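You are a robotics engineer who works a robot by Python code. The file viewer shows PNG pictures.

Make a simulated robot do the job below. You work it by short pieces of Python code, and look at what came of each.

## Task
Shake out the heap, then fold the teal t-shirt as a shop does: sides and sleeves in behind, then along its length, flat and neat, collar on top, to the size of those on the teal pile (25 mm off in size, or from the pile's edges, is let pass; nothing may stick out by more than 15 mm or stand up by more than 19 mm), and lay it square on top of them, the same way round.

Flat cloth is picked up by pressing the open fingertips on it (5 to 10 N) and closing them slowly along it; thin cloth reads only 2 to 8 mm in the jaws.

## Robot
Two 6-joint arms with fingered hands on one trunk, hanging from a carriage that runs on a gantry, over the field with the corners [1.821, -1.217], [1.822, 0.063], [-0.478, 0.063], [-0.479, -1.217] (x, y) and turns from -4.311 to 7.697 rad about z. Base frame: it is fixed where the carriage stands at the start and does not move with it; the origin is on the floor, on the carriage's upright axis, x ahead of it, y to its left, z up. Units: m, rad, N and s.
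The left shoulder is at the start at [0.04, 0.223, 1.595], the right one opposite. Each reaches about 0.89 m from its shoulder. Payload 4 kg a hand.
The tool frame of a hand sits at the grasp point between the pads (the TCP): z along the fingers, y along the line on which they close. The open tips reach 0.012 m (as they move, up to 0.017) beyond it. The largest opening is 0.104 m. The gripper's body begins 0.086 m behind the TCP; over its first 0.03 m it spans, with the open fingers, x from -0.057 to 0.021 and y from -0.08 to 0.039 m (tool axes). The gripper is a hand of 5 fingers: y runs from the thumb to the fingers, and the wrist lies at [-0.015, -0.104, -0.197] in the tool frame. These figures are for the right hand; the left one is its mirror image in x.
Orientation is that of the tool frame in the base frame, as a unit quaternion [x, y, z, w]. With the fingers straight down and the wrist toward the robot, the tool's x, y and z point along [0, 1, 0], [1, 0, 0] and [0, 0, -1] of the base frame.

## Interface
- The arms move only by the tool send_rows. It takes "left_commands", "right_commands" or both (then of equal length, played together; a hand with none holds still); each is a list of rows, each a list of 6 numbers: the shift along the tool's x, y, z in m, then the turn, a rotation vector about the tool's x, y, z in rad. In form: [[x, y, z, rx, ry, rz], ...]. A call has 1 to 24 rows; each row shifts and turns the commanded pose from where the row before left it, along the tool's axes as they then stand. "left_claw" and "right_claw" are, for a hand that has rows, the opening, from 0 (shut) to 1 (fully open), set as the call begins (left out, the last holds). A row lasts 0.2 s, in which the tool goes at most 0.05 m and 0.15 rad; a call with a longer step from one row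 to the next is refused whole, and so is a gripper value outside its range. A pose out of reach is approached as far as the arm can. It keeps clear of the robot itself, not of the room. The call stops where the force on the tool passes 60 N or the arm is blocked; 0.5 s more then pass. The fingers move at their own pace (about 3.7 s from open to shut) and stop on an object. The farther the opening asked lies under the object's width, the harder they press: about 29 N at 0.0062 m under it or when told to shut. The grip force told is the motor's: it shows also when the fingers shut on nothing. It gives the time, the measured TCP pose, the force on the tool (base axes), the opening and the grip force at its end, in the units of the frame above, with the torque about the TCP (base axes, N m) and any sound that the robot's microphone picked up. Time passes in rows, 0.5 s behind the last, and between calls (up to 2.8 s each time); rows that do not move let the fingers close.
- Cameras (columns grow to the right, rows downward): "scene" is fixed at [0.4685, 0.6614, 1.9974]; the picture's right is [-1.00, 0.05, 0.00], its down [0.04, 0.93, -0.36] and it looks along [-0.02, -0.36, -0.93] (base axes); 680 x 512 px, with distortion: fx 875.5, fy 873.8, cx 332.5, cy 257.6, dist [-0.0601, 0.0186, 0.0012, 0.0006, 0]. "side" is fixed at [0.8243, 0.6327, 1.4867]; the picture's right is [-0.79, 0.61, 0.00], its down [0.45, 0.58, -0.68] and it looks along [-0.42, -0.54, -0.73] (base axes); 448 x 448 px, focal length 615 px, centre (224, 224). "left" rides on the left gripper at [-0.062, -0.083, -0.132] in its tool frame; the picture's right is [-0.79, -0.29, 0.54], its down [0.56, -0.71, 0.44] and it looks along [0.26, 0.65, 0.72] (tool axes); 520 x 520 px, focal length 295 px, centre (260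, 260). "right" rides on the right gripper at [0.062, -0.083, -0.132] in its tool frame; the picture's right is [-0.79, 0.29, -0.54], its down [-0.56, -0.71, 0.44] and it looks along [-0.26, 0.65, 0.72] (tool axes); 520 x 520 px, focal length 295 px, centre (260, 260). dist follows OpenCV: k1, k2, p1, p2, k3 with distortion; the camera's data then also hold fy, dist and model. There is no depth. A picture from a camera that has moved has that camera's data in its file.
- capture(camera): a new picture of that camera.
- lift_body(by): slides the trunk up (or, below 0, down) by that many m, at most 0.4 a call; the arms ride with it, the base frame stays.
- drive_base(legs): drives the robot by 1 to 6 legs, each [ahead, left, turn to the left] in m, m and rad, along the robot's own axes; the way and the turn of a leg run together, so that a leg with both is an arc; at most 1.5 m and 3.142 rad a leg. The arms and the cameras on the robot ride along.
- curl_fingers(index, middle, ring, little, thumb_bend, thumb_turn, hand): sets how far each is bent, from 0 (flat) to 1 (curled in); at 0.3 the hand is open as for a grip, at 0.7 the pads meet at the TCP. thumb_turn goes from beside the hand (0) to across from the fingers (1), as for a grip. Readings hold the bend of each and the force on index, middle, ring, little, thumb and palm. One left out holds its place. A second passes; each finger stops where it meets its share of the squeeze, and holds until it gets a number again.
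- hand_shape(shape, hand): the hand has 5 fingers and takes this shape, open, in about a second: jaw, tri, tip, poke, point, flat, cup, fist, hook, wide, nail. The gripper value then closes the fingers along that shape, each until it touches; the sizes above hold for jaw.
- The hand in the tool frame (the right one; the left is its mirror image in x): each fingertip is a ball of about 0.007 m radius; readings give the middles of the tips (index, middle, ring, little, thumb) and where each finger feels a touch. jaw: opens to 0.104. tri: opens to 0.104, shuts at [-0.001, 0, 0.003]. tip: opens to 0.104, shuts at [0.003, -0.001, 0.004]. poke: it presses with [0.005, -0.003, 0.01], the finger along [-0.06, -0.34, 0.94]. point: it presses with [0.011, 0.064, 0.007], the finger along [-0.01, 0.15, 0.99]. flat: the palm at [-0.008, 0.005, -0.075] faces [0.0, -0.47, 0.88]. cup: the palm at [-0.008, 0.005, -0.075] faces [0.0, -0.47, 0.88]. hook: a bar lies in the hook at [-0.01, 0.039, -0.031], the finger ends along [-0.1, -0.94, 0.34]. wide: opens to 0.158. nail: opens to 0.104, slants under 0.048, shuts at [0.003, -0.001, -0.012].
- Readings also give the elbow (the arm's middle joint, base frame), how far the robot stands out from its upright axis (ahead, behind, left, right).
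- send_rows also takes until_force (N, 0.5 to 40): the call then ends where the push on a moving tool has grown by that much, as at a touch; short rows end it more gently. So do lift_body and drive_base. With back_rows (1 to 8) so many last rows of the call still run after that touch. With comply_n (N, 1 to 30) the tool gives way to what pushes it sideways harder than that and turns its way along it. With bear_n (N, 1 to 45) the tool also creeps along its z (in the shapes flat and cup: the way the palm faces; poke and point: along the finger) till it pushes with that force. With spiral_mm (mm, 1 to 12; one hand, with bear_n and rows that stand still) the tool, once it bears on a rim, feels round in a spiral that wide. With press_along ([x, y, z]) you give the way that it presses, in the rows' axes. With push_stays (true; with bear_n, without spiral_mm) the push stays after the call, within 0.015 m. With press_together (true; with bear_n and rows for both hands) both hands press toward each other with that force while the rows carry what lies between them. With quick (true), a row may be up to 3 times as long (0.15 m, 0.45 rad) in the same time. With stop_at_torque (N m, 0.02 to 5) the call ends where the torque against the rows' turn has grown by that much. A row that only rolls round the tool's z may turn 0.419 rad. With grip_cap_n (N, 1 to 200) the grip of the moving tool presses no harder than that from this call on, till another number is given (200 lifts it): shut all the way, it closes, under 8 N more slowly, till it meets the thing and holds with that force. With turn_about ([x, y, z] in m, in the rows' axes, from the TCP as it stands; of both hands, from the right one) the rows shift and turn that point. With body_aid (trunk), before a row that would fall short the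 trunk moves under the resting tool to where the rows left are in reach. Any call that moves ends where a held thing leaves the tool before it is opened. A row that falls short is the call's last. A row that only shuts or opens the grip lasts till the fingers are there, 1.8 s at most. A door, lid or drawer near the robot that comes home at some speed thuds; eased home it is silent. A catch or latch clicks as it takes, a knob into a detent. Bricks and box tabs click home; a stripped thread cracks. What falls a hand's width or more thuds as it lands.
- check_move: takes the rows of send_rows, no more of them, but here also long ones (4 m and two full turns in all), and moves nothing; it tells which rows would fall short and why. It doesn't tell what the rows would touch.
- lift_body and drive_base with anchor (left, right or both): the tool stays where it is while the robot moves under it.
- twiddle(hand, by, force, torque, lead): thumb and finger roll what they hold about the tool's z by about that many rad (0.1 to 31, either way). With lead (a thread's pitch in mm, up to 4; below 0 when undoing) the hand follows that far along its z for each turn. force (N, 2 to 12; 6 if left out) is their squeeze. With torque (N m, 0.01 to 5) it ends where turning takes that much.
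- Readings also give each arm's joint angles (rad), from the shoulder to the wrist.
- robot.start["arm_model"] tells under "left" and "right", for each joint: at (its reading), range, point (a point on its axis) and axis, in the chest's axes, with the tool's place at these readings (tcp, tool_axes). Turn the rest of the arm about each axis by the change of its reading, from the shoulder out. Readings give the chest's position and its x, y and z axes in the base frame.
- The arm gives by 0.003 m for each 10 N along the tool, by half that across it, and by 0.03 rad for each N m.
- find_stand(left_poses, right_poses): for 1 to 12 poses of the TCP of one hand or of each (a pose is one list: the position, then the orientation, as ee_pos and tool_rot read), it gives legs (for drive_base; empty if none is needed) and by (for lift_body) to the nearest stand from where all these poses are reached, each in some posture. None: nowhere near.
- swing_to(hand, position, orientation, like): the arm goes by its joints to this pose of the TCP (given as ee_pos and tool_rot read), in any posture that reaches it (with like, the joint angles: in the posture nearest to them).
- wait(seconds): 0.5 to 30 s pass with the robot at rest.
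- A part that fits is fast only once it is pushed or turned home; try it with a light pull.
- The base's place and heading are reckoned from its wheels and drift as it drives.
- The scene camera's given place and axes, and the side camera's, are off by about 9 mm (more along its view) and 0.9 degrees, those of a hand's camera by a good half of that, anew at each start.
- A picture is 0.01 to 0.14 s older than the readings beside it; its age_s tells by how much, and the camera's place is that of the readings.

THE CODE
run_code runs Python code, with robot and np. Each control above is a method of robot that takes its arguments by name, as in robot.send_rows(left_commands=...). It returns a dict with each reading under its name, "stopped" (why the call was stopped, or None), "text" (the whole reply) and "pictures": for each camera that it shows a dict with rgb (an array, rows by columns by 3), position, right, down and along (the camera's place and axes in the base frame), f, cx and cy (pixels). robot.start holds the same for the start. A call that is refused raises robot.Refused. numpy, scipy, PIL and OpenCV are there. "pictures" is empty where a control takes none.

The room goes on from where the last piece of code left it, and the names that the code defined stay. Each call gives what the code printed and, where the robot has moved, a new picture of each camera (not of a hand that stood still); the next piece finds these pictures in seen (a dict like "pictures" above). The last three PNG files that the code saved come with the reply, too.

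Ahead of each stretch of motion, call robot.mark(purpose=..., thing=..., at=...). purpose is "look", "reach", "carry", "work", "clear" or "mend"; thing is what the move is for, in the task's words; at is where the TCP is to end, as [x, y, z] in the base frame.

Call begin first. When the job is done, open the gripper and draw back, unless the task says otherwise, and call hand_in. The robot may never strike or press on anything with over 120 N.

Request:
begin()

```text
The code runs in /workdir/runs/start0.
time_s: 0.0
left_ee_pos: [0.2686, 0.3607, 1.0728]
left_tool_rot: [0.706, 0.708, -0.001, 0.001]
left_contact_force: [0.0, 0.0, 0.0]
left_torque: [0.0, 0.0, 0.0]
left_gripper_width: 0.1037
left_finger_force: 0.0
left_shape: jaw
left_bend: [0.3, 0.3, 0.3, 0.3, 0.3, 0.98]
left_finger forces: [0.0, 0.0, 0.0, 0.1, 0.1, 0.1]
left_fingertips: [[-0.011, 0.0581, 0.0034], [0.0094, 0.0589, 0.0042], [0.0309, 0.0584, 0.0005], [0.0553, 0.0549, -0.0178], [-0.0006, -0.0591, 0.0017]]
left_joint angles: [-0.74, 0.487, 0.0, 2.142, 0.129, -0.738, 0.386]
left_elbow: [-0.1429, 0.384, 1.35]
right_ee_pos: [0.619, 0.0686, 1.0302]
right_tool_rot: [0.707, 0.707, 0.0, 0.0]
right_contact_force: [0.0, 0.0, 0.0]
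right_torque: [0.0, 0.0, 0.0]
right_gripper_width: 0.1037
right_finger_force: 0.2
right_shape: jaw
right_bend: [0.3, 0.3, 0.3, 0.3, 0.3, 0.98]
right_finger forces: [0.0, 0.0, 0.0, 0.0, 0.0, 0.0]
right_fingertips: [[0.0105, 0.0577, 0.0036], [-0.01, 0.059, 0.0036], [-0.0312, 0.0594, -0.0002], [-0.0544, 0.0546, -0.0176], [-0.0002, -0.0591, 0.0022]]
right_joint angles: [0.724, -0.36, 0.0, 0.473, 2.524, 0.653, -2.599]
right_elbow: [0.276, -0.102, 1.374]
trunk travel left (down, up): [-0.768, 0.032]
robot x, y, heading: [0.0011, -0.0008, 0.0]
stands out: [0.7, 0.22, 0.46, 0.29]
chest position: [0.0, 0.0, 1.595]
chest axes: [[1.0, 0.0, 0.0], [0.0, 1.0, 0.0], [0.0, 0.0, 1.0]]
at 0 s; pictures: scene, right, left, side
```

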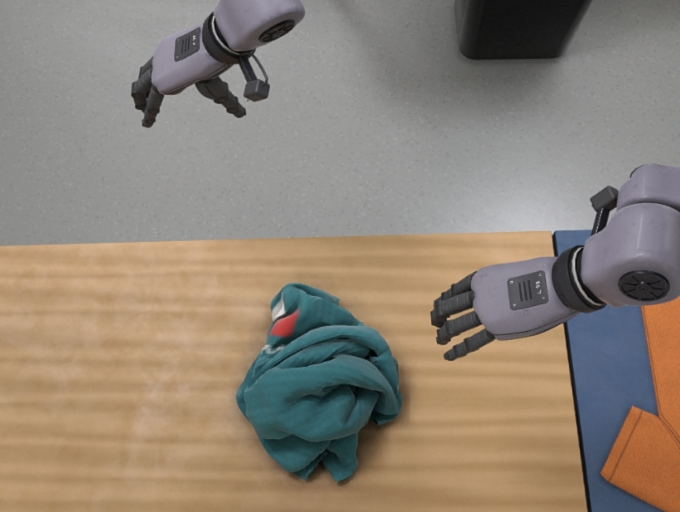

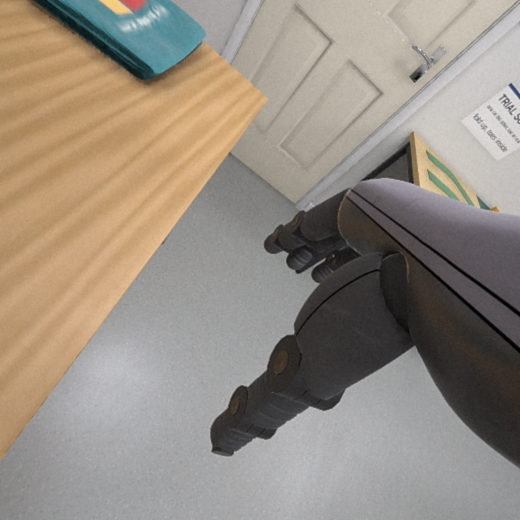

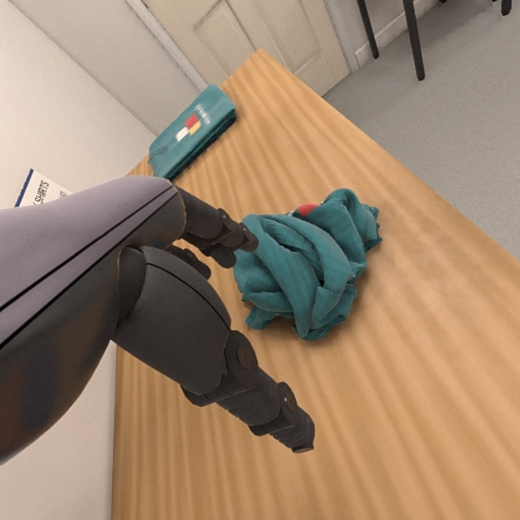

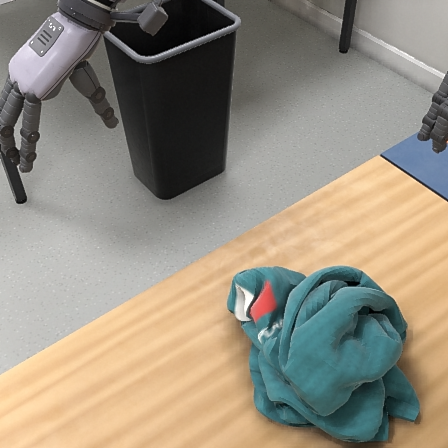

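```python
import json
s=robot.start
for k,v in s.items():
    if k=='pictures':
        for c,p in v.items():
            print(c,{kk:(vv if kk!='rgb' else vv.shape) for kk,vv in p.items()})
    elif k=='text': pass
    else: print(k,v)
print([m for m in dir(robot) if not m.startswith('_')])
import os; print(os.getcwd(), os.listdir('.'))
```

```text
stopped None
time_s 0.0
left_ee_pos [0.2686, 0.3607, 1.0728]
left_tool_rot [0.706, 0.708, -0.001, 0.001]
left_contact_force [0.0, 0.0, 0.0]
left_torque [0.0, 0.0, 0.0]
left_gripper_width 0.1037
left_finger_force 0.0
left_shape jaw
left_bend [0.3, 0.3, 0.3, 0.3, 0.3, 0.98]
left_finger forces [0.0, 0.0, 0.0, 0.1, 0.1, 0.1]
left_fingertips [[-0.011, 0.0581, 0.0034], [0.0094, 0.0589, 0.0042], [0.0309, 0.0584, 0.0005], [0.0553, 0.0549, -0.0178], [-0.0006, -0.0591, 0.0017]]
left_joint angles [-0.74, 0.487, 0.0, 2.142, 0.129, -0.738, 0.386]
left_elbow [-0.1429, 0.384, 1.35]
right_ee_pos [0.619, 0.0686, 1.0302]
right_tool_rot [0.707, 0.707, 0.0, 0.0]
right_contact_force [0.0, 0.0, 0.0]
right_torque [0.0, 0.0, 0.0]
right_gripper_width 0.1037
right_finger_force 0.2
right_shape jaw
right_bend [0.3, 0.3, 0.3, 0.3, 0.3, 0.98]
right_finger forces [0.0, 0.0, 0.0, 0.0, 0.0, 0.0]
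right_fingertips [[0.0105, 0.0577, 0.0036], [-0.01, 0.059, 0.0036], [-0.0312, 0.0594, -0.0002], [-0.0544, 0.0546, -0.0176], [-0.0002, -0.0591, 0.0022]]
right_joint angles [0.724, -0.36, 0.0, 0.473, 2.524, 0.653, -2.599]
right_elbow [0.276, -0.102, 1.374]
trunk travel left (down, up) [-0.768, 0.032]
robot x, y, heading [0.0011, -0.0008, 0.0]
stands out [0.7, 0.22, 0.46, 0.29]
chest position [0.0, 0.0, 1.595]
chest axes [[1.0, 0.0, 0.0], [0.0, 1.0, 0.0], [0.0, 0.0, 1.0]]
scene {'position': array([0.4685, 0.6614, 1.9974]), 'right': array([-0.999 ,  0.0457,  0.    ]), 'down': array([ 0.0426,  0.9315, -0.3612]), 'along': array([-0.0165, -0.3608, -0.9325]), 'f': 875.5, 'cx': 332.5, 'cy': 257.6, 'fy': 873.8, 'dist': array([-0.0601,  0.0186,  0.0012,  0.0006,  0.    ]), 'model': 'radial', 'age_s': 0.029, 'rgb': (512, 680, 3)}
right {'position': array([0.5369, 0.1305, 1.1626]), 'right': array([ 0.2891, -0.7882,  0.5432]), 'down': array([-0.7047, -0.5593, -0.4365]), 'along': array([ 0.648 , -0.2566, -0.7171]), 'f': 294.9, 'cx': 260.0, 'cy': 260.0, 'age_s': 0.023, 'rgb': (520, 520, 3)}
left {'position': array([0.1858, 0.2986, 1.2059]), 'right': array([-0.2862, -0.79  , -0.5422]), 'down': array([-0.7069,  0.5562, -0.4371]), 'along': array([ 0.6468,  0.2581, -0.7176]), 'f': 294.9, 'cx': 260.0, 'cy': 260.0, 'age_s': 0.022, 'rgb': (520, 520, 3)}
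side {'position': array([0.8243, 0.6327, 1.4867]), 'right': array([-0.7916,  0.6111,  0.    ]), 'down': array([ 0.4461,  0.5778, -0.6835]), 'along': array([-0.4177, -0.541 , -0.73  ]), 'f': 615.4, 'cx': 224.0, 'cy': 224.0, 'age_s': 0.029, 'rgb': (448, 448, 3)}
arm_model {'left': {'at': [-0.74019, 0.4866, 0.0, 2.14152, 0.12828, -0.73845, 0.38589], 'range': [[-1.15192, 2.96706], [-0.40143, 2.56563], [0.0, 0.0], [0.03491, 2.51327], [-2.86234, 2.86234], [-2.00713, 2.00713], [-3.00197, 3.00197]], 'point': [[0.04, 0.1523, 0.0], [0.04, 0.223, 0.0], [-0.0216, 0.2713, -0.0674], [-0.1428, 0.3839, -0.245], [-0.0527, 0.3709, -0.2939], [0.1642, 0.3758, -0.325], [0.1973, 0.3758, -0.3689]], 'axis': [[0.0, -1.0, 0.0], [0.7383, 0.0, -0.6745], [0.0, 0.0, 0.0], [-0.3154, -0.8839, -0.3453], [-0.9434, 0.2526, 0.2151], [-0.2997, -0.927, -0.2255], [-0.6018, 0.0003, 0.7987]], 'slides': [False, False, False, False, False, False, False], 'tcp': [0.2686, 0.3607, -0.5222], 'tool_axes': [[-0.001, 1.0, -0.0011], [1.0, 0.001, -0.0001], [0.0, -0.0011, -1.0]]}, 'right': {'at': [0.72449, -0.36024, 0.0, 0.47298, 2.52357, 0.6524, -2.59792], 'range': [[-1.15192, 2.96706], [-0.40143, 2.56563], [0.0, 0.0], [0.03491, 2.51327], [-2.86234, 2.86234], [-2.00713, 2.00713], [-3.00197, 3.00197]], 'point': [[0.04, -0.1524, 0.0], [0.04, -0.223, 0.0], [0.104, -0.1866, -0.0723], [0.2761, -0.1017, -0.2211], [0.3528, -0.0658, -0.2804], [0.5145, 0.0537, -0.3675], [0.5476, 0.0536, -0.4114]], 'axis': [[0.0, -1.0, 0.0], [-0.7488, 0.0, -0.6628], [0.0, 0.0, 0.0], [0.2337, -0.9358, -0.264], [0.8932, 0.3138, -0.3219], [-0.413, 0.8557, -0.3117], [0.6019, -0.0004, -0.7986]], 'slides': [False, False, False, False, False, False, False], 'tcp': [0.619, 0.0686, -0.5648], 'tool_axes': [[0.0001, 1.0, -0.0004], [1.0, -0.0001, 0.0001], [0.0001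, -0.0004, -1.0]]}}
['Refused', 'start']
/workdir/runs/start0 ['now.json', '.link', '.new', '.mark', '.shown', 'printed.txt', 'pics']
at 0 s; pictures: none, as the robot has not moved
```

```python
import numpy as np, cv2
from PIL import Image
from scipy.spatial.transform import Rotation as R
np.set_printoptions(precision=4,suppress=True,linewidth=160)
def ray(p,u,v):
    fx=p['f']; fy=p.get('fy',fx)
    if 'dist' in p and p['dist'] is not None:
        K=np.array([[fx,0,p['cx']],[0,fy,p['cy']],[0,0,1.]])
        q=cv2.undistortPoints(np.array([[[u,v]]],float),K,np.array(p['dist'],float))[0,0]
    else: q=[(u-p['cx'])/fx,(v-p['cy'])/fy]
    d=np.array(p['along'])+q[0]*np.array(p['right'])+q[1]*np.array(p['down'])
    return np.array(p['position'],float),d/np.linalg.norm(d)
def onz(p,u,v,z):
    o,d=ray(p,u,v); return o+d*(z-o[2])/d[2]
def proj(p,X):
    X=np.atleast_2d(np.array(X,float))-np.array(p['position'])
    c=np.stack([X@p['right'],X@p['down'],X@p['along']],1)
    x=c[:,0]/c[:,2]; y=c[:,1]/c[:,2]
    if 'dist' in p and p['dist'] is not None:
        k1,k2,p1,p2,k3=p['dist']; r2=x*x+y*y; s=1+k1*r2+k2*r2*r2+k3*r2**3
        x,y=x*s+2*p1*x*y+p2*(r2+2*x*x), y*s+p1*(r2+2*y*y)+2*p2*x*y
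    return np.stack([p['f']*x+p['cx'],p.get('fy',p['f'])*y+p['cy']],1)
def tri(*obs):
    A=np.zeros((3,3));b=np.zeros(3);rs=[]
    for p,u,v in obs:
        o,d=ray(p,u,v);M=np.eye(3)-np.outer(d,d);A+=M;b+=M@o;rs.append((o,M))
    X=np.linalg.solve(A,b);return X,[round(float(np.linalg.norm(M@(X-o))),4) for o,M in rs]
def save(p,name,s=2,box=None):
    im=Image.fromarray(np.array(p['rgb'] if isinstance(p,dict) else p,np.uint8))
    if box: im=im.crop(box)
    im=im.resize((int(im.width*s),int(im.height*s)),Image.BICUBIC); im.save(name)
P0=robot.start['pictures']
save(P0['scene'],'a.png',2); save(P0['left'],'b.png',2); save(P0['right'],'c.png',2)
print(tri((P0['scene'],553,232),(P0['side'],381,155)))
print(tri((P0['scene'],285,325),(P0['side'],264,300),(P0['left'],305,210)))
print(tri((P0['right'],267,99),(P0['left'],259,48)))
```

```text
(array([0.1187, 0.1655, 0.7987]), [0.006, 0.006])
(array([0.5154, 0.3173, 0.8774]), [0.0042, 0.0055, 0.0021])
(array([1.3624, 0.1556, 0.795 ]), [0.0025, 0.0025])
at 0 s; pictures: a.png, b.png, c.png
```

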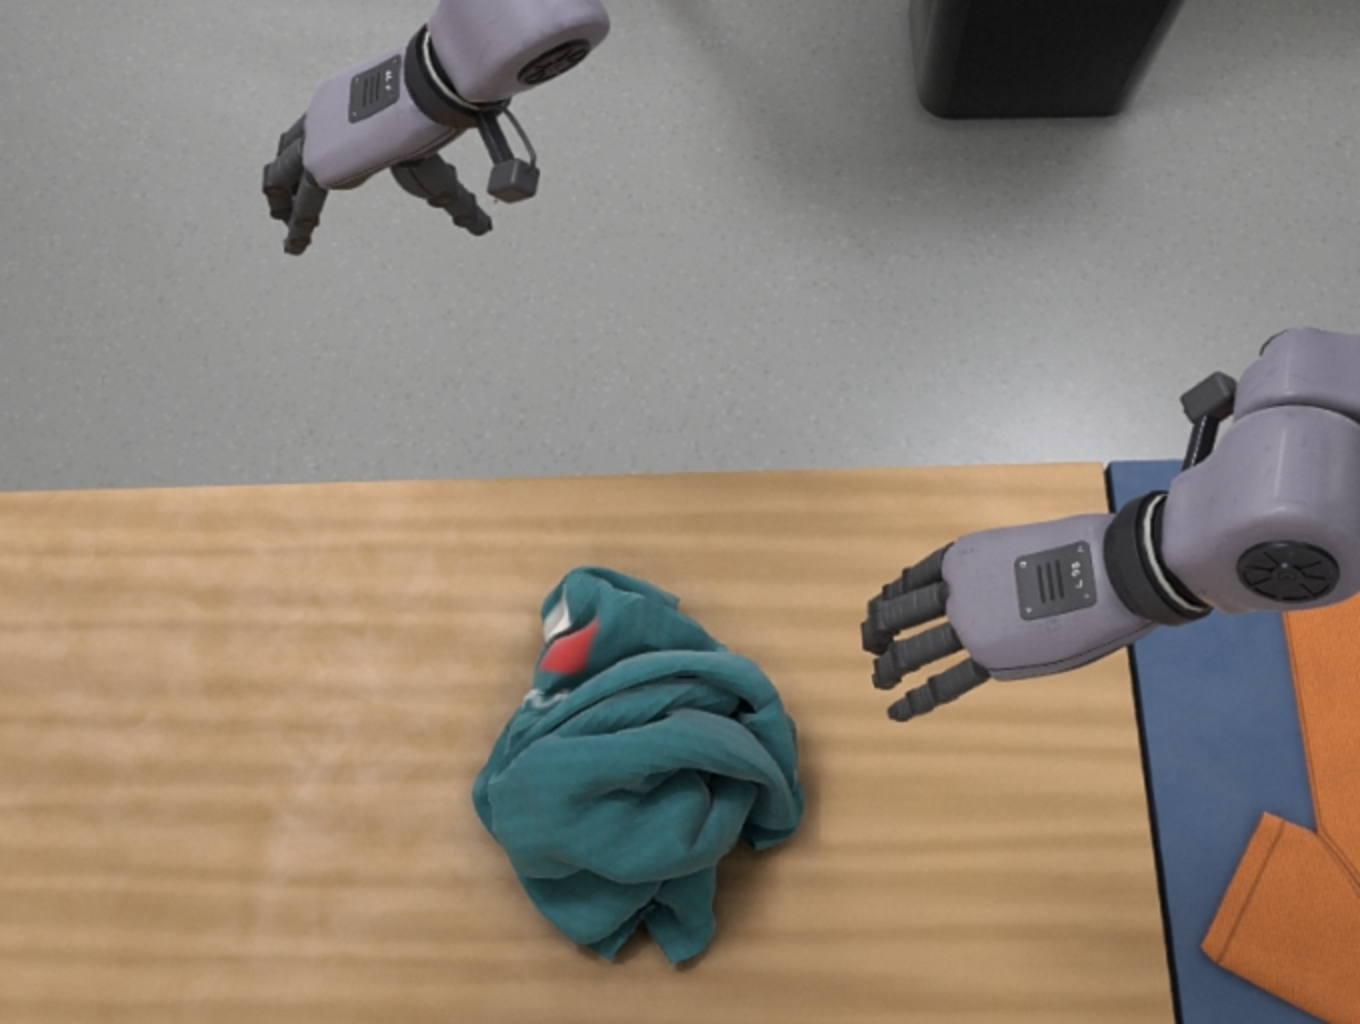

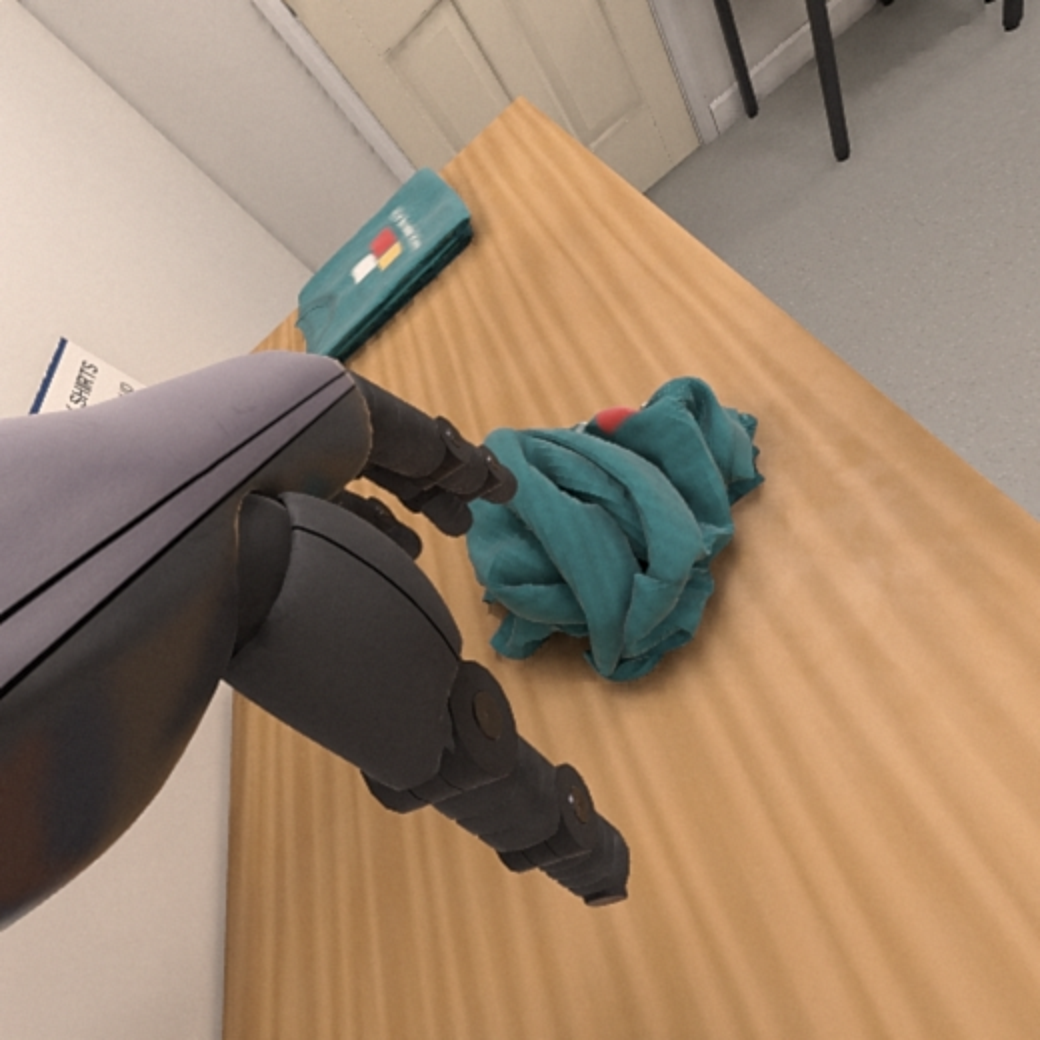

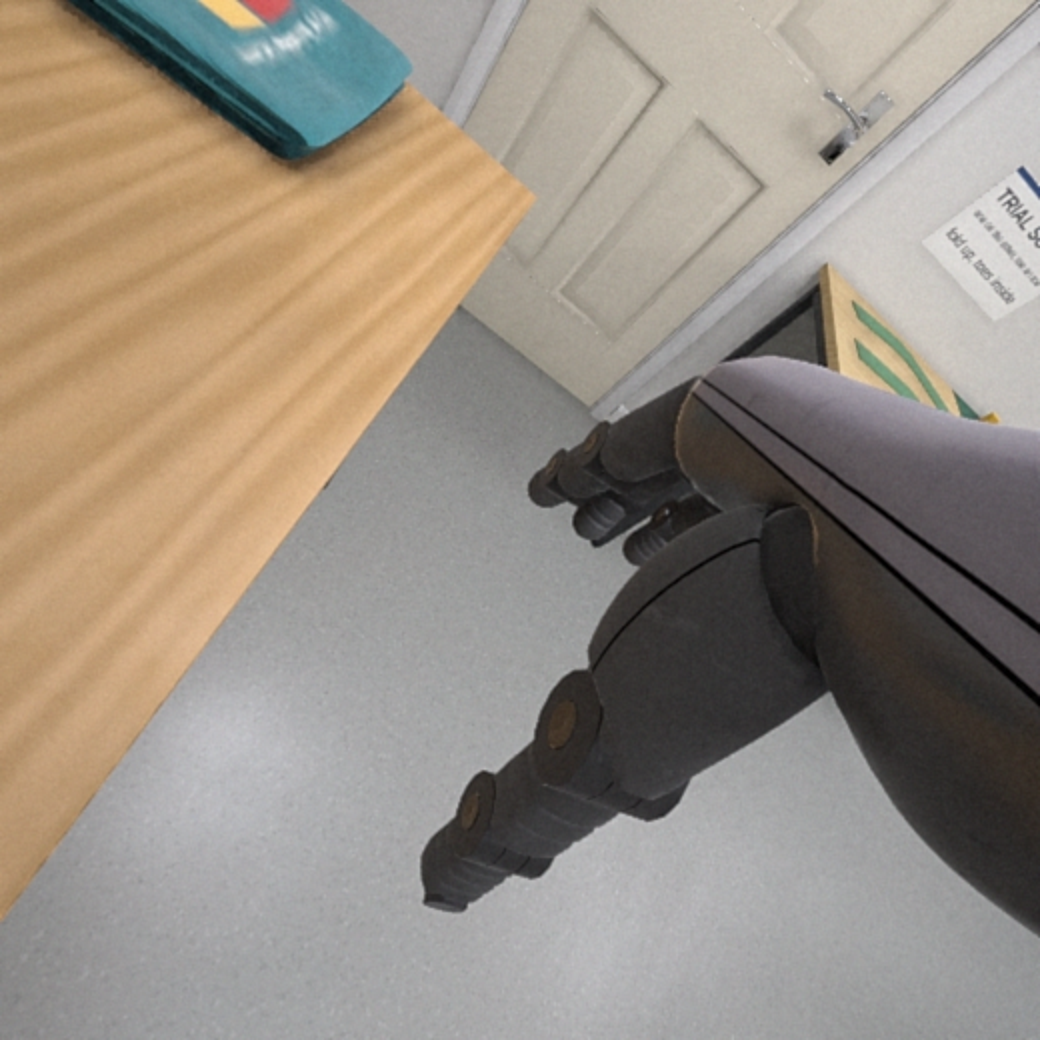

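```python
def ortho(p,z,x0,x1,y0,y1,ppm=1000,grid=0.1,lab=True):
    # picture: right=+x, up=+y
    W=int((x1-x0)*ppm);H=int((y1-y0)*ppm)
    xs=x0+(np.arange(W)+.5)/ppm; ys=y1-(np.arange(H)+.5)/ppm
    X,Y=np.meshgrid(xs,ys); Pn=np.stack([X.ravel(),Y.ravel(),np.full(X.size,z)],1)
    uv=proj(p,Pn); dep=(Pn-p['position'])@p['along']; uv[dep<0.02]=-1e4
    uv=np.clip(uv,-1e4,1e4)
    im=cv2.remap(np.array(p['rgb'],np.uint8),uv[:,0].reshape(H,W).astype(np.float32),uv[:,1].reshape(H,W).astype(np.float32),cv2.INTER_CUBIC)
    if grid:
        ov=im.copy()
        for x in np.arange(np.ceil(x0/grid-1e-6)*grid,x1,grid):
            u=int(round((x-x0)*ppm)); cv2.line(ov,(u,0),(u,H),(255,255,0),1)
        for y in np.arange(np.ceil(y0/grid-1e-6)*grid,y1,grid):
            v=int(round((y1-y)*ppm)); cv2.line(ov,(0,v),(W,v),(255,255,0),1)
        im=cv2.addWeighted(im,0.7,ov,0.3,0)
        for x in np.arange(np.ceil(x0/grid-1e-6)*grid,x1,grid):
            u=int(round((x-x0)*ppm)); cv2.putText(im,'%.2f'%x,(u+2,H-4),0,0.4,(255,255,255),1)
        for y in np.arange(np.ceil(y0/grid-1e-6)*grid,y1,grid):
            v=int(round((y1-y)*ppm)); cv2.putText(im,'%.2f'%y,(2,v-2),0,0.4,(255,255,255),1)
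    return im
def so(im,name): Image.fromarray(im).save(name)
so(ortho(P0['left'],0.797,-0.1,1.5,0.0,1.1,800),'a.png')
so(ortho(P0['scene'],0.797,-0.1,1.5,0.0,1.1,800),'b.png')
so(np.hstack([ortho(P0['left'],0.83,1.0,1.45,0.1,0.8,1200),ortho(P0['right'],0.83,1.0,1.45,0.1,0.8,1200)]),'c.png')
```

```text
at 0 s; pictures: a.png, b.png, c.png
```

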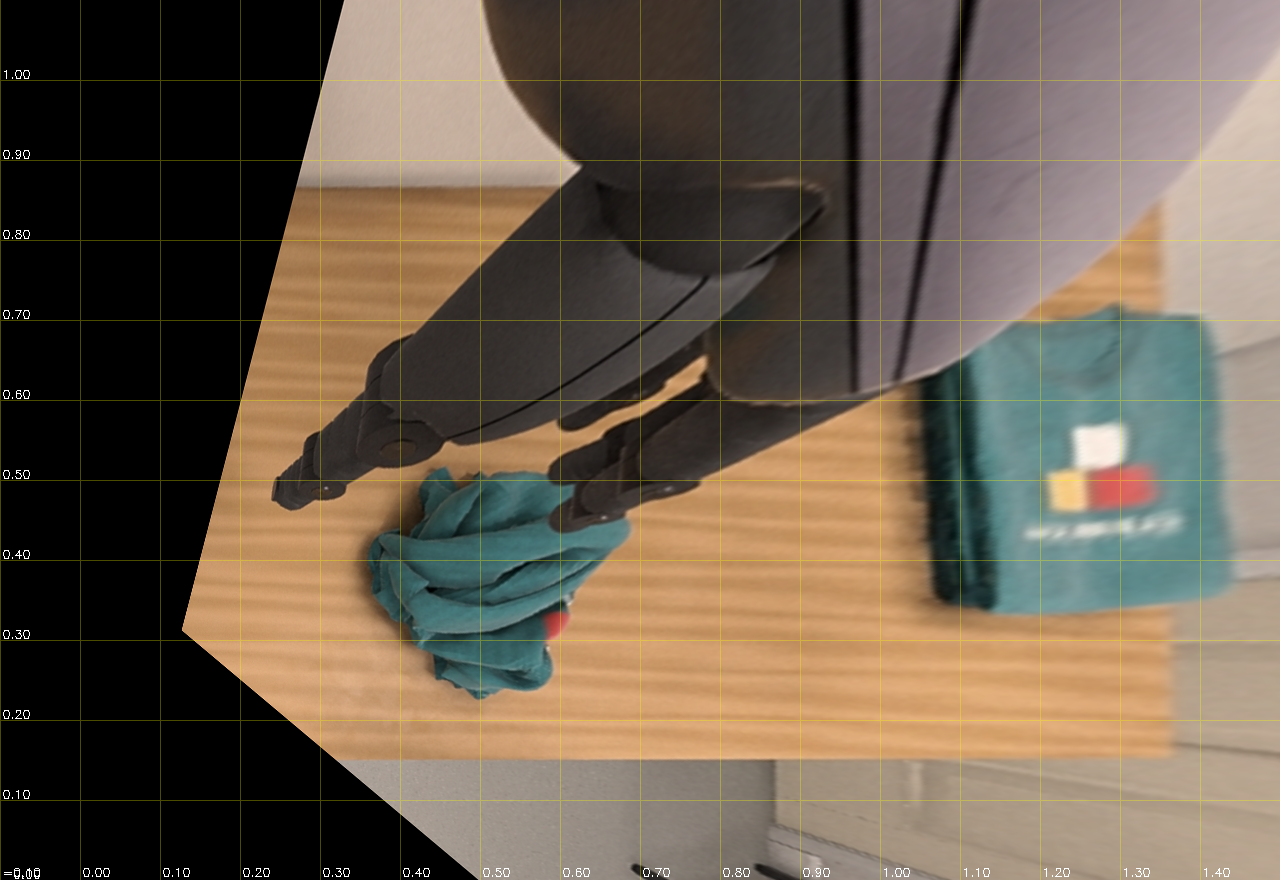

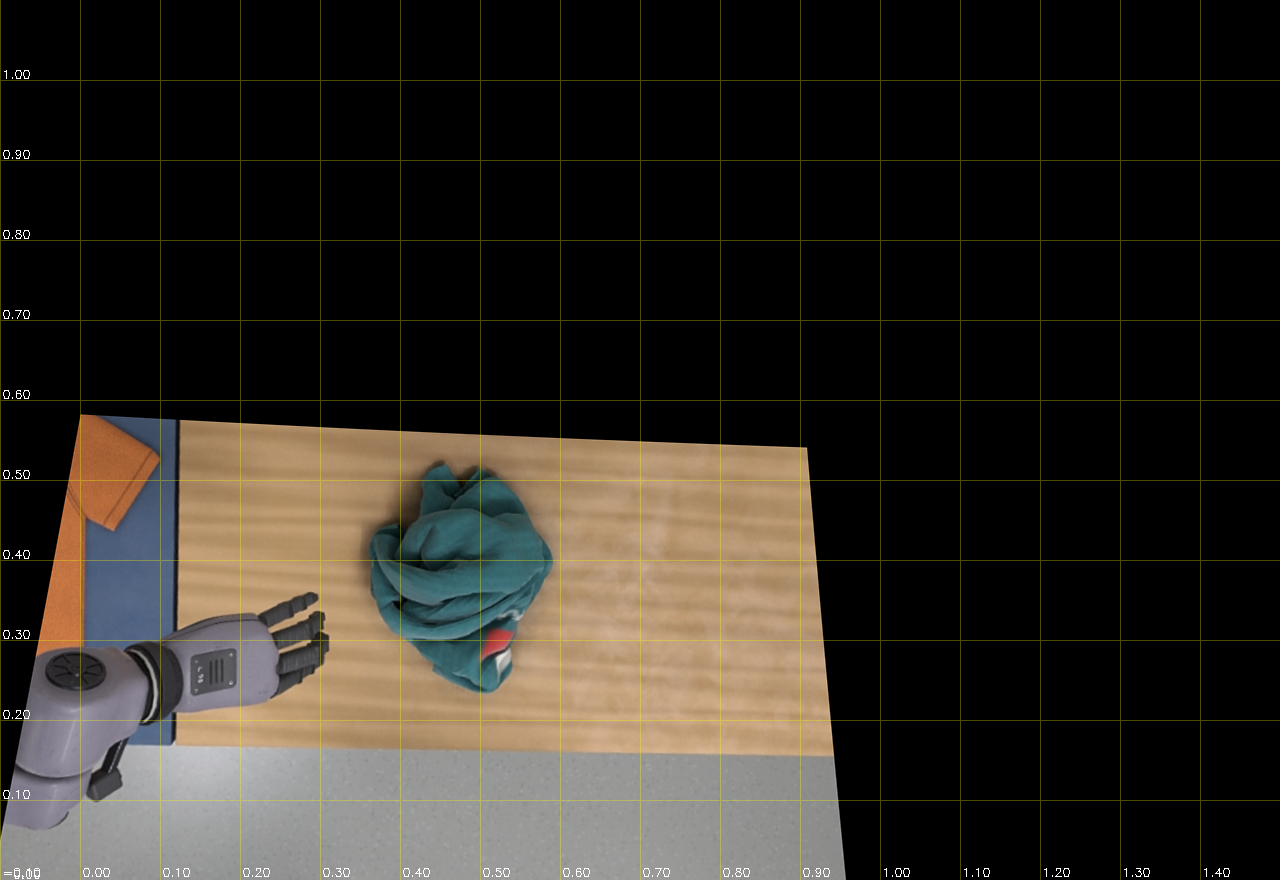

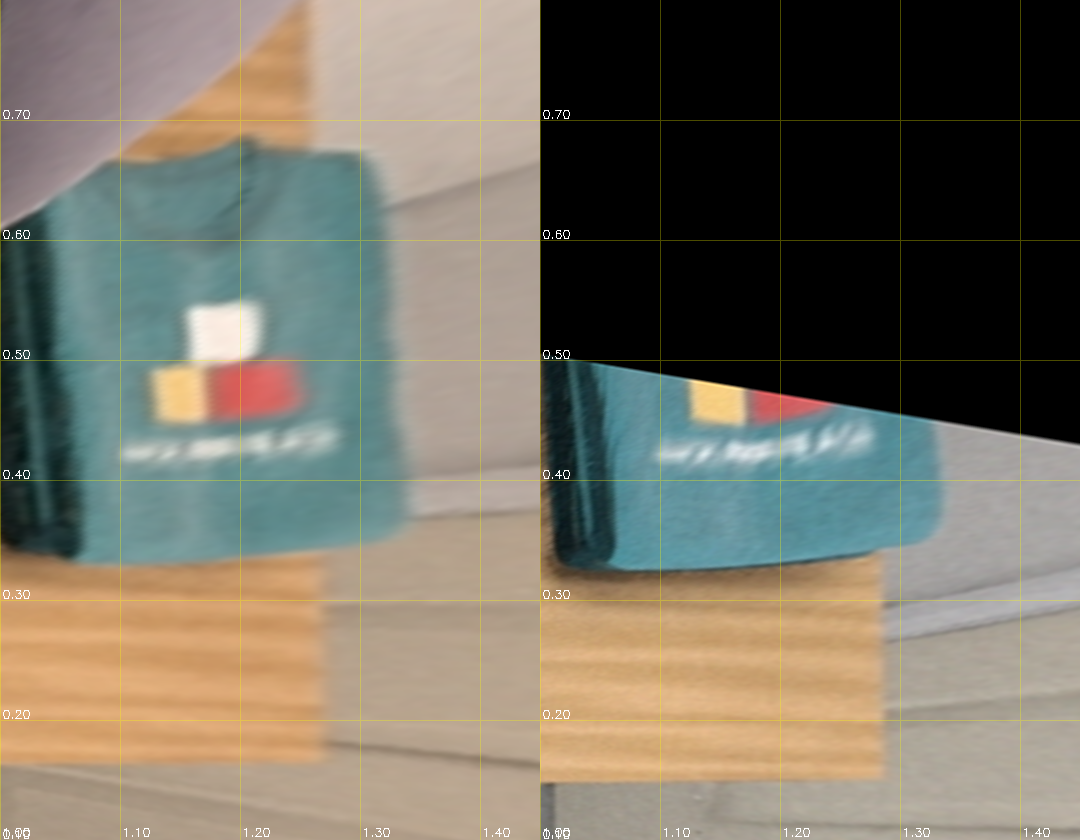

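```python
import time,datetime
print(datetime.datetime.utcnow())
def cap(c,n=1):
    ps=[robot.capture(camera=c) for _ in range(n)]
    ps=[p['pictures'][c] if 'pictures' in p else p for p in ps]
    q=dict(ps[-1]); q['rgb']=np.mean([np.array(p['rgb'],float) for p in ps],0).round().astype(np.uint8); return q
def enh(im,g=0.7):
    return (255*(np.array(im,float)/255)**g).clip(0,255).astype(np.uint8)
sc=cap('scene',4); sd=cap('side',4); lf=cap('left',4)
save(enh(sc['rgb']),'a.png',4.5,(215,270,425,500)); save(enh(sd['rgb']),'b.png',4.5,(210,245,440,448)); save(enh(lf['rgb']),'c.png',5.5,(215,175,395,355))
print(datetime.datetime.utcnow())
```

```text
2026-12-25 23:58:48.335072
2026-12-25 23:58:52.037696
at 0 s; pictures: a.png, b.png, c.png
```

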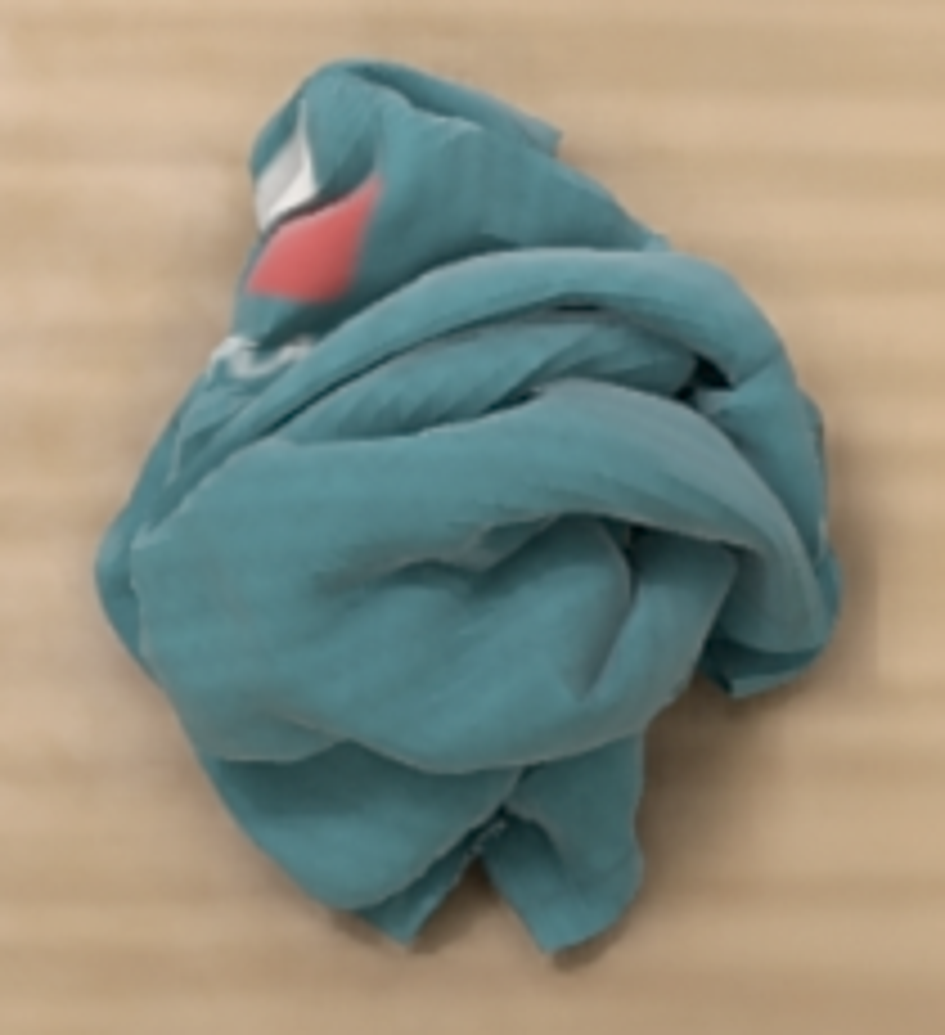

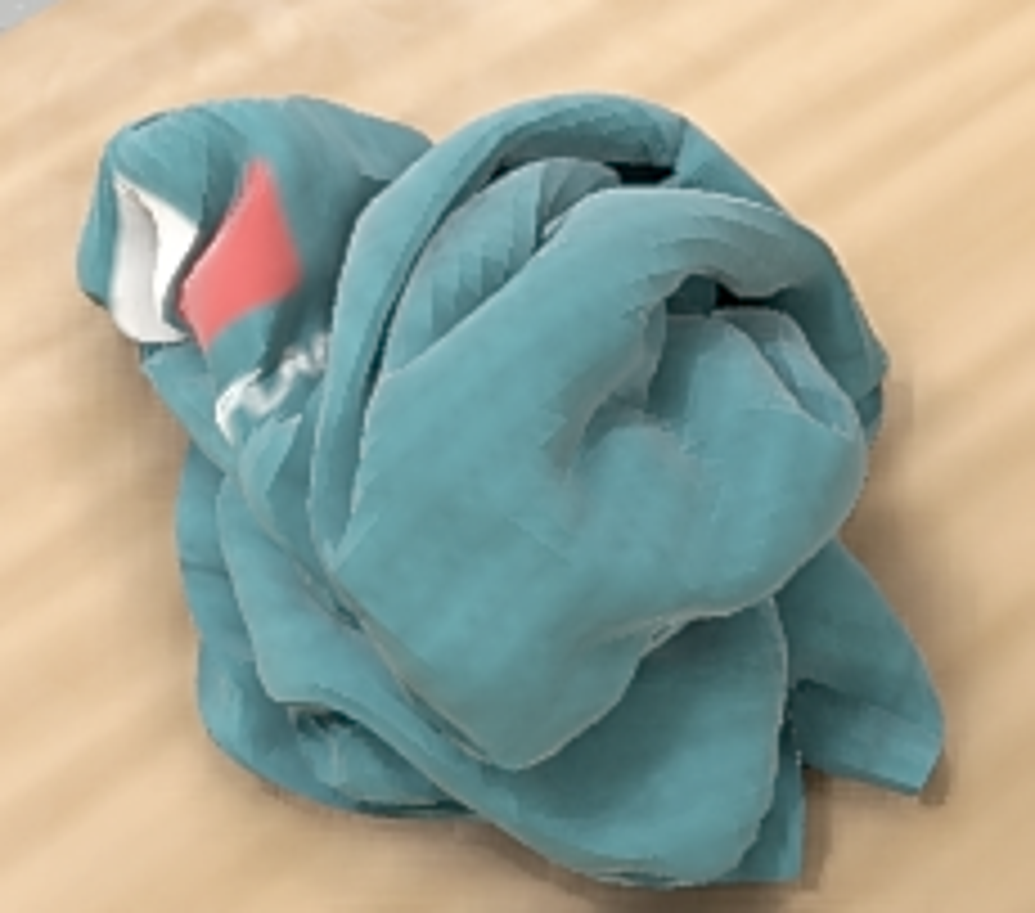

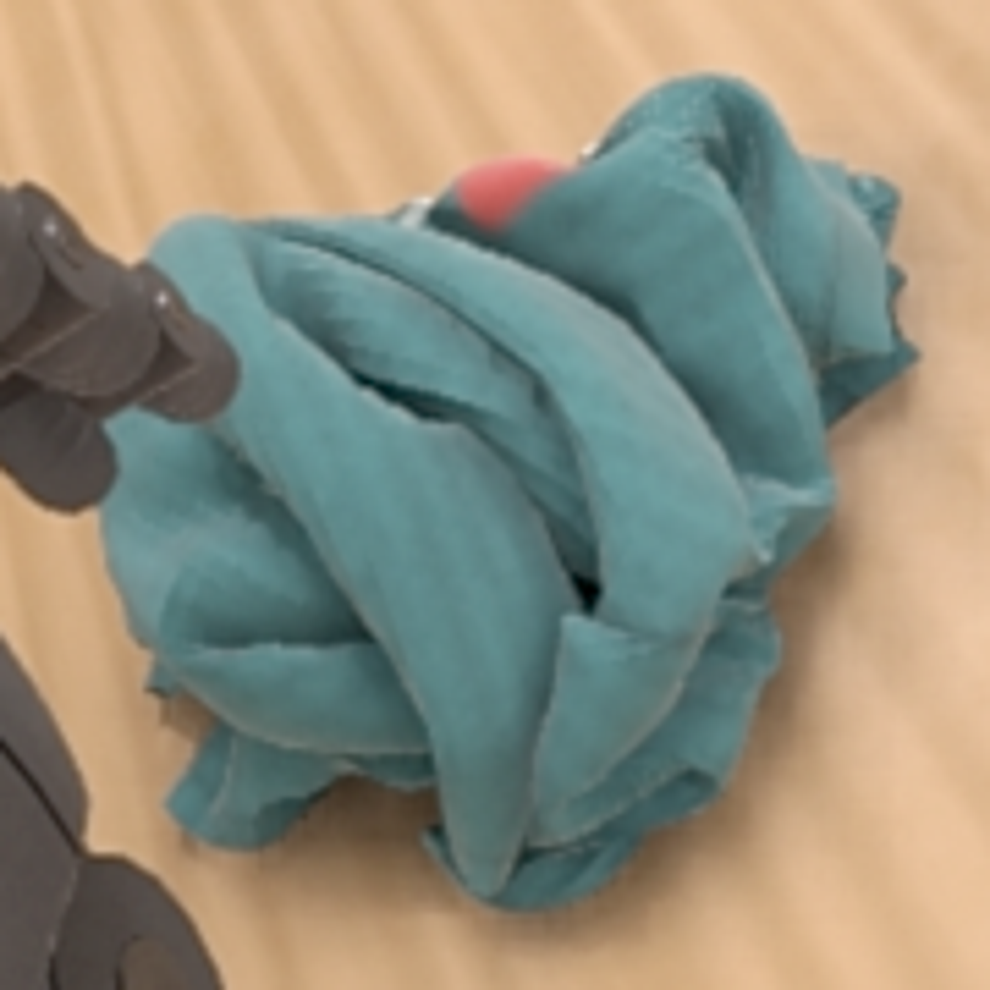

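```python
from scipy.optimize import least_squares
AM=robot.start['arm_model']
def rotm(a,t):
    a=a/np.linalg.norm(a);K=np.array([[0,-a[2],a[1]],[a[2],0,-a[0]],[-a[1],a[0],0]]);return np.eye(3)+np.sin(t)*K+(1-np.cos(t))*K@K
JI=[0,1,3,4,5,6]
MOD={h:dict(at=np.array(AM[h]['at']),pt=np.array(AM[h]['point']),ax=np.array(AM[h]['axis']),rg=np.array(AM[h]['range']),tcp=np.array(AM[h]['tcp']),R=R.from_matrix(np.array(AM[h]['tool_axes']).T).as_matrix()) for h in('left','right')}
def fk(h,q,full=False):
    m=MOD[h];Rc=np.eye(3);t=np.zeros(3);pts=[];axs=[]
    for j in JI:
        pts.append(Rc@m['pt'][j]+t);axs.append(Rc@m['ax'][j])
        Rj=rotm(m['ax'][j],q[j]-m['at'][j]); t=t+Rc@(m['pt'][j]-Rj@m['pt'][j]); Rc=Rc@Rj
    p=Rc@m['tcp']+t
    return (p,Rc@m['R'],np.array(pts),np.array(axs)) if full else (p,Rc@m['R'])
def ik(h,p,Rm,q0,it=60):
    q=np.array(q0,float).copy();rg=MOD[h]['rg']
    for i in range(it):
        pp,RR,pts,axs=fk(h,q,True)
        e=np.r_[p-pp,0.3*R.from_matrix(Rm@RR.T).as_rotvec()]
        if np.linalg.norm(e)<2e-4:break
        J=np.vstack([np.cross(axs,pp-pts).T,0.3*axs.T])
        dq=J.T@np.linalg.solve(J@J.T+2e-4*np.eye(6),e)
        n=np.abs(dq).max()
        if n>0.4:dq*=0.4/n
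        q[JI]+=dq; q=np.clip(q,rg[:,0],rg[:,1])
    return q,np.linalg.norm(e)
def Rz(a):return rotm(np.array([0,0,1.]),a)
def tochest(st,p,Rm): # st=(x,y,heading,z)
    Rb=Rz(st[2]);return Rb.T@(np.array(p)-np.array([st[0],st[1],st[3]])),Rb.T@Rm
def ikw(h,st,p,Rm,q0): 
    a,b=tochest(st,p,Rm);return ik(h,a,b,q0)
def margin(h,q):
    rg=MOD[h]['rg'];return np.minimum(q-rg[:,0],rg[:,1]-q)[JI].min()
RD=np.array([[0,1,0],[1,0,0],[0,0,-1.]])  # fingers down, tool y = +x
def T(yaw,pitch=0,roll=0):
    """yaw: heading of tool y (deg); pitch>0: fingers swing toward tool y; roll about the horizontal tool-y heading"""
    return Rz(np.radians(yaw))@rotm(np.array([1.,0,0]),np.radians(roll))@rotm(np.array([0,1.,0]),-np.radians(pitch))@RD
print(T(90),T(90,30),sep='\n')
QN={'left':np.array([0,0.4,0,1.6,0,-0.6,0.]),'right':np.array([0,0.4,0,1.6,0,-0.6,0.])}
for h in('left','right'):
    sg=1 if h=='left' else -1
    for q0 in [MOD[h]['at'],MOD['left']['at']*np.array([1,1,1,1,sg,sg,sg]),MOD['left']['at']*np.array([1,1,1,1,sg,1,sg])]:
        q,e=ikw(h,(0,0,0,1.4),[0.4,0.15*sg,0.82],T(0),q0);print(h,q,round(e,4),fk(h,q,True)[2][2])
print(MOD['left']['at'],fk('left',np.zeros(7),True),fk('right',np.zeros(7),True),sep='\n')
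```

```text
[[-1.  0.  0.]
 [ 0.  1.  0.]
 [ 0.  0. -1.]]
[[-1.     0.     0.   ]
 [ 0.     0.866  0.5  ]
 [ 0.     0.5   -0.866]]
left [-0.2349 -0.3711  0.      1.7074 -0.3218 -0.8186 -0.0677] 0.0 [-0.0052  0.0982 -0.3189]
left [-0.2349 -0.3711  0.      1.7074 -0.3218 -0.8186 -0.0677] 0.0 [-0.0052  0.0982 -0.3189]
left [-0.2349 -0.3711  0.      1.7074 -0.3218 -0.8186 -0.0677] 0.0 [-0.0052  0.0982 -0.3189]
right [-0.2481  0.0207  0.      1.8018  2.8623  0.8922 -3.002 ] 0.0913 [-0.0151 -0.2301 -0.341 ]
right [-0.2352 -0.371   0.      1.7077 -0.3215 -0.8187 -0.0679] 0.0 [-0.0053 -0.0982 -0.3189]
right [-0.2352 -0.371   0.      1.7077 -0.3215 -0.8187 -0.0679] 0.0 [-0.0053 -0.0982 -0.3189]
[-0.7402  0.4866  0.      2.1415  0.1283 -0.7385  0.3859]
(array([ 0.0046,  0.2706, -0.8733]), array([[-0.0002,  0.7986, -0.6019],
       [ 1.    ,  0.0001, -0.0001],
       [-0.    , -0.6019, -0.7986]]), array([[ 0.04  ,  0.1523,  0.    ],
       [ 0.04  ,  0.223 ,  0.    ],
       [ 0.0703,  0.223 , -0.3441],
       [ 0.04  ,  0.223 , -0.4429],
       [ 0.0399,  0.2856, -0.653 ],
       [ 0.0399,  0.2856, -0.708 ]]), array([[ 0.    , -1.    ,  0.    ],
       [ 1.    ,  0.    , -0.0001],
       [ 0.    , -1.    , -0.    ],
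       [ 0.0002, -0.    ,  1.    ],
       [ 0.0001, -1.    ,  0.    ],
       [ 0.0001,  0.    ,  1.    ]]))
(array([ 0.0048, -0.2705, -0.8734]), array([[-0.    ,  0.7987, -0.6017],
       [ 1.    ,  0.    , -0.    ],
       [-0.    , -0.6017, -0.7987]]), array([[ 0.04  , -0.1524,  0.    ],
       [ 0.04  , -0.223 ,  0.    ],
       [ 0.0703, -0.223 , -0.3441],
       [ 0.04  , -0.223 , -0.443 ],
       [ 0.04  , -0.2856, -0.653 ],
       [ 0.0401, -0.2855, -0.708 ]]), array([[ 0.    , -1.    ,  0.    ],
       [-1.    ,  0.    , -0.0001],
       [ 0.    , -1.    , -0.0001],
       [ 0.    ,  0.    , -0.9999],
       [ 0.0001, -1.    ,  0.    ],
       [ 0.0001, -0.    , -1.    ]]))
at 0 s; pictures: none, as the robot has not moved
```

```python
QS=np.array([0.2,0.2,0,1.6,0,-0.8,0.])
def reachmap(Rm,dz,h='left'):
    print('dz',dz,' rows: fwd; cols: lateral -0.1..0.6')
    for x in np.arange(0.2,0.86,0.1):
        s=''
        for y in np.arange(-0.1,0.61,0.05):
            best=-1
            for q0 in (QS,np.array([0.8,0.5,0,1.2,-0.8,-1.0,0.5]),np.array([0.2,0.5,0,1.6,0.8,-1.0,-0.5])):
                q,e=ik(h,np.array([x,y,dz]),Rm,q0,40)
                if e<1e-3: best=max(best,margin(h,q));break
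            s+=' . ' if best<0 else ' %d '%min(9,int(best*20))
        print('%.1f'%x,s)
for yaw in (0,-45,-90):
    for dz in (-0.6,-0.45,-0.3):
        print('yaw',yaw,end=' ');reachmap(T(yaw),dz)
```

```text
yaw 0 dz -0.6  rows: fwd; cols: lateral -0.1..0.6
0.2  .  .  .  .  .  .  2  6  7  6  6  5  5  5  6 
0.3  .  .  .  .  .  .  2  6  9  9  9  9  9  9  9 
0.4  .  .  .  .  .  1  3  6  9  9  9  9  9  9  9 
0.5  .  .  .  .  0  2  4  7  9  9  9  9  9  9  9 
0.6  .  .  .  0  2  3  5  7  9  9  9  9  .  .  . 
0.7  .  .  .  .  .  .  .  .  .  .  .  .  .  .  . 
0.8  .  .  .  .  .  .  .  .  .  .  .  .  .  .  . 
yaw 0 dz -0.45  rows: fwd; cols: lateral -0.1..0.6
0.2  .  .  .  .  .  .  .  .  0  .  .  .  .  .  . 
0.3  .  .  .  .  .  .  .  2  2  3  4  .  .  .  . 
0.4  .  .  .  .  .  .  1  5  6  7  8  9  9  9  9 
0.5  .  .  .  .  .  .  3  6  9  9  9  9  9  9  9 
0.6  .  .  .  .  0  2  4  6  9  9  9  9  9  9  9 
0.7  .  .  .  0  2  3  5  7  9  9  9  9  .  .  . 
0.8  .  .  .  .  .  .  .  .  .  .  .  .  .  .  . 
yaw 0 dz -0.3  rows: fwd; cols: lateral -0.1..0.6
0.2  .  .  .  .  .  .  .  .  .  .  .  .  .  .  . 
0.3  .  .  .  .  .  .  .  .  .  .  .  .  .  .  . 
0.4  .  .  .  .  .  .  .  1  0  0  .  .  .  .  . 
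0.5  .  .  .  .  .  .  1  4  4  6  8  9  9  9  9 
0.6  .  .  .  .  .  0  3  6  7  8  9  9  9  9  9 
0.7  .  .  .  .  1  3  5  7  9  9  9  9  9  7  . 
0.8  .  .  .  .  .  .  .  .  .  .  .  .  .  .  . 
yaw -45 dz -0.6  rows: fwd; cols: lateral -0.1..0.6
0.2  .  .  .  .  0  4  8  8  8  7  7  7  8  9  9 
0.3  .  .  .  .  1  4  8  9  9  9  9  9  9  9  9 
0.4  .  .  .  0  2  5  8  9  9  9  9  9  9  9  . 
0.5  .  .  .  1  3  6  8  9  9  9  9  9  .  .  . 
0.6  .  .  1  3  4  6  8  9  9  .  .  .  .  .  . 
0.7  .  .  .  .  .  .  .  .  .  .  .  .  .  .  . 
0.8  .  .  .  .  .  .  .  .  .  .  .  .  .  .  . 
yaw -45 dz -0.45  rows: fwd; cols: lateral -0.1..0.6
0.2  .  .  .  .  .  .  .  .  .  .  .  .  .  .  . 
0.3  .  .  .  .  .  1  2  2  3  5  .  .  .  .  . 
0.4  .  .  .  .  .  3  7  7  8  9  9  9  9  9  9 
0.5  .  .  .  .  1  5  8  9  9  9  9  9  9  9  9 
0.6  .  .  .  1  3  5  8  9  9  9  9  9  8  .  . 
0.7  .  .  .  3  4  6  8  9  .  .  .  .  .  .  . 
0.8  .  .  .  .  .  .  .  .  .  .  .  .  .  .  . 
yaw -45 dz -0.3  rows: fwd; cols: lateral -0.1..0.6
0.2  .  .  .  .  .  .  .  .  .  .  .  .  .  .  . 
0.3  .  .  .  .  .  .  .  .  .  .  .  .  .  .  . 
0.4  .  .  .  .  .  .  .  1  2  .  .  .  .  .  . 
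0.5  .  .  .  .  0  0  1  3  5  8  9  9  9  9  8 
0.6  .  .  .  0  2  4  4  5  5  6  7  7  7  8  . 
0.7  .  .  0  2  4  6  8  9  9  9  9  .  .  .  . 
0.8  .  .  .  .  .  .  .  .  .  .  .  .  .  .  . 
yaw -90 dz -0.6  rows: fwd; cols: lateral -0.1..0.6
0.2  .  .  .  .  2  6  9  9  9  9  9  9  9  9  9 
0.3  .  .  .  0  3  6  8  9  9  9  9  9  9  8  . 
0.4  .  .  0  2  4  7  8  8  8  8  8  8  .  .  . 
0.5  .  0  2  3  5  7  9  9  9  8  .  .  .  .  . 
0.6  .  .  .  .  .  .  .  .  .  .  .  .  .  .  . 
0.7  .  .  .  .  .  .  .  .  .  .  .  .  .  .  . 
0.8  .  .  .  .  .  .  .  .  .  .  .  .  .  .  . 
yaw -90 dz -0.45  rows: fwd; cols: lateral -0.1..0.6
0.2  .  .  .  .  .  0  0  1  2  .  .  .  .  .  . 
0.3  .  .  .  .  .  .  2  5  6  8  9  9  9  9  8 
0.4  .  .  .  .  0  0  1  3  4  6  6  6  5  4  2 
0.5  .  .  .  2  2  2  2  2  3  3  3  3  4  .  . 
0.6  .  0  2  3  5  6  6  6  6  .  .  .  .  .  . 
0.7  .  .  .  .  .  .  .  .  .  .  .  .  .  .  . 
0.8  .  .  .  .  .  .  .  .  .  .  .  .  .  .  . 
yaw -90 dz -0.3  rows: fwd; cols: lateral -0.1..0.6
0.2  .  .  .  .  .  .  .  .  .  .  .  .  .  .  . 
0.3  .  .  .  .  .  .  .  .  .  .  .  .  .  .  . 
0.4  .  .  .  .  .  .  .  0  4  6  7  6  5  2  . 
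0.5  .  .  .  .  .  .  .  .  .  .  .  .  .  .  . 
0.6  .  .  1  1  0  0  .  .  .  .  0  .  .  .  . 
0.7  .  .  .  .  .  .  .  .  .  .  .  .  .  .  . 
0.8  .  .  .  .  .  .  .  .  .  .  .  .  .  .  .
at 0 s; pictures: none, as the robot has not moved
```

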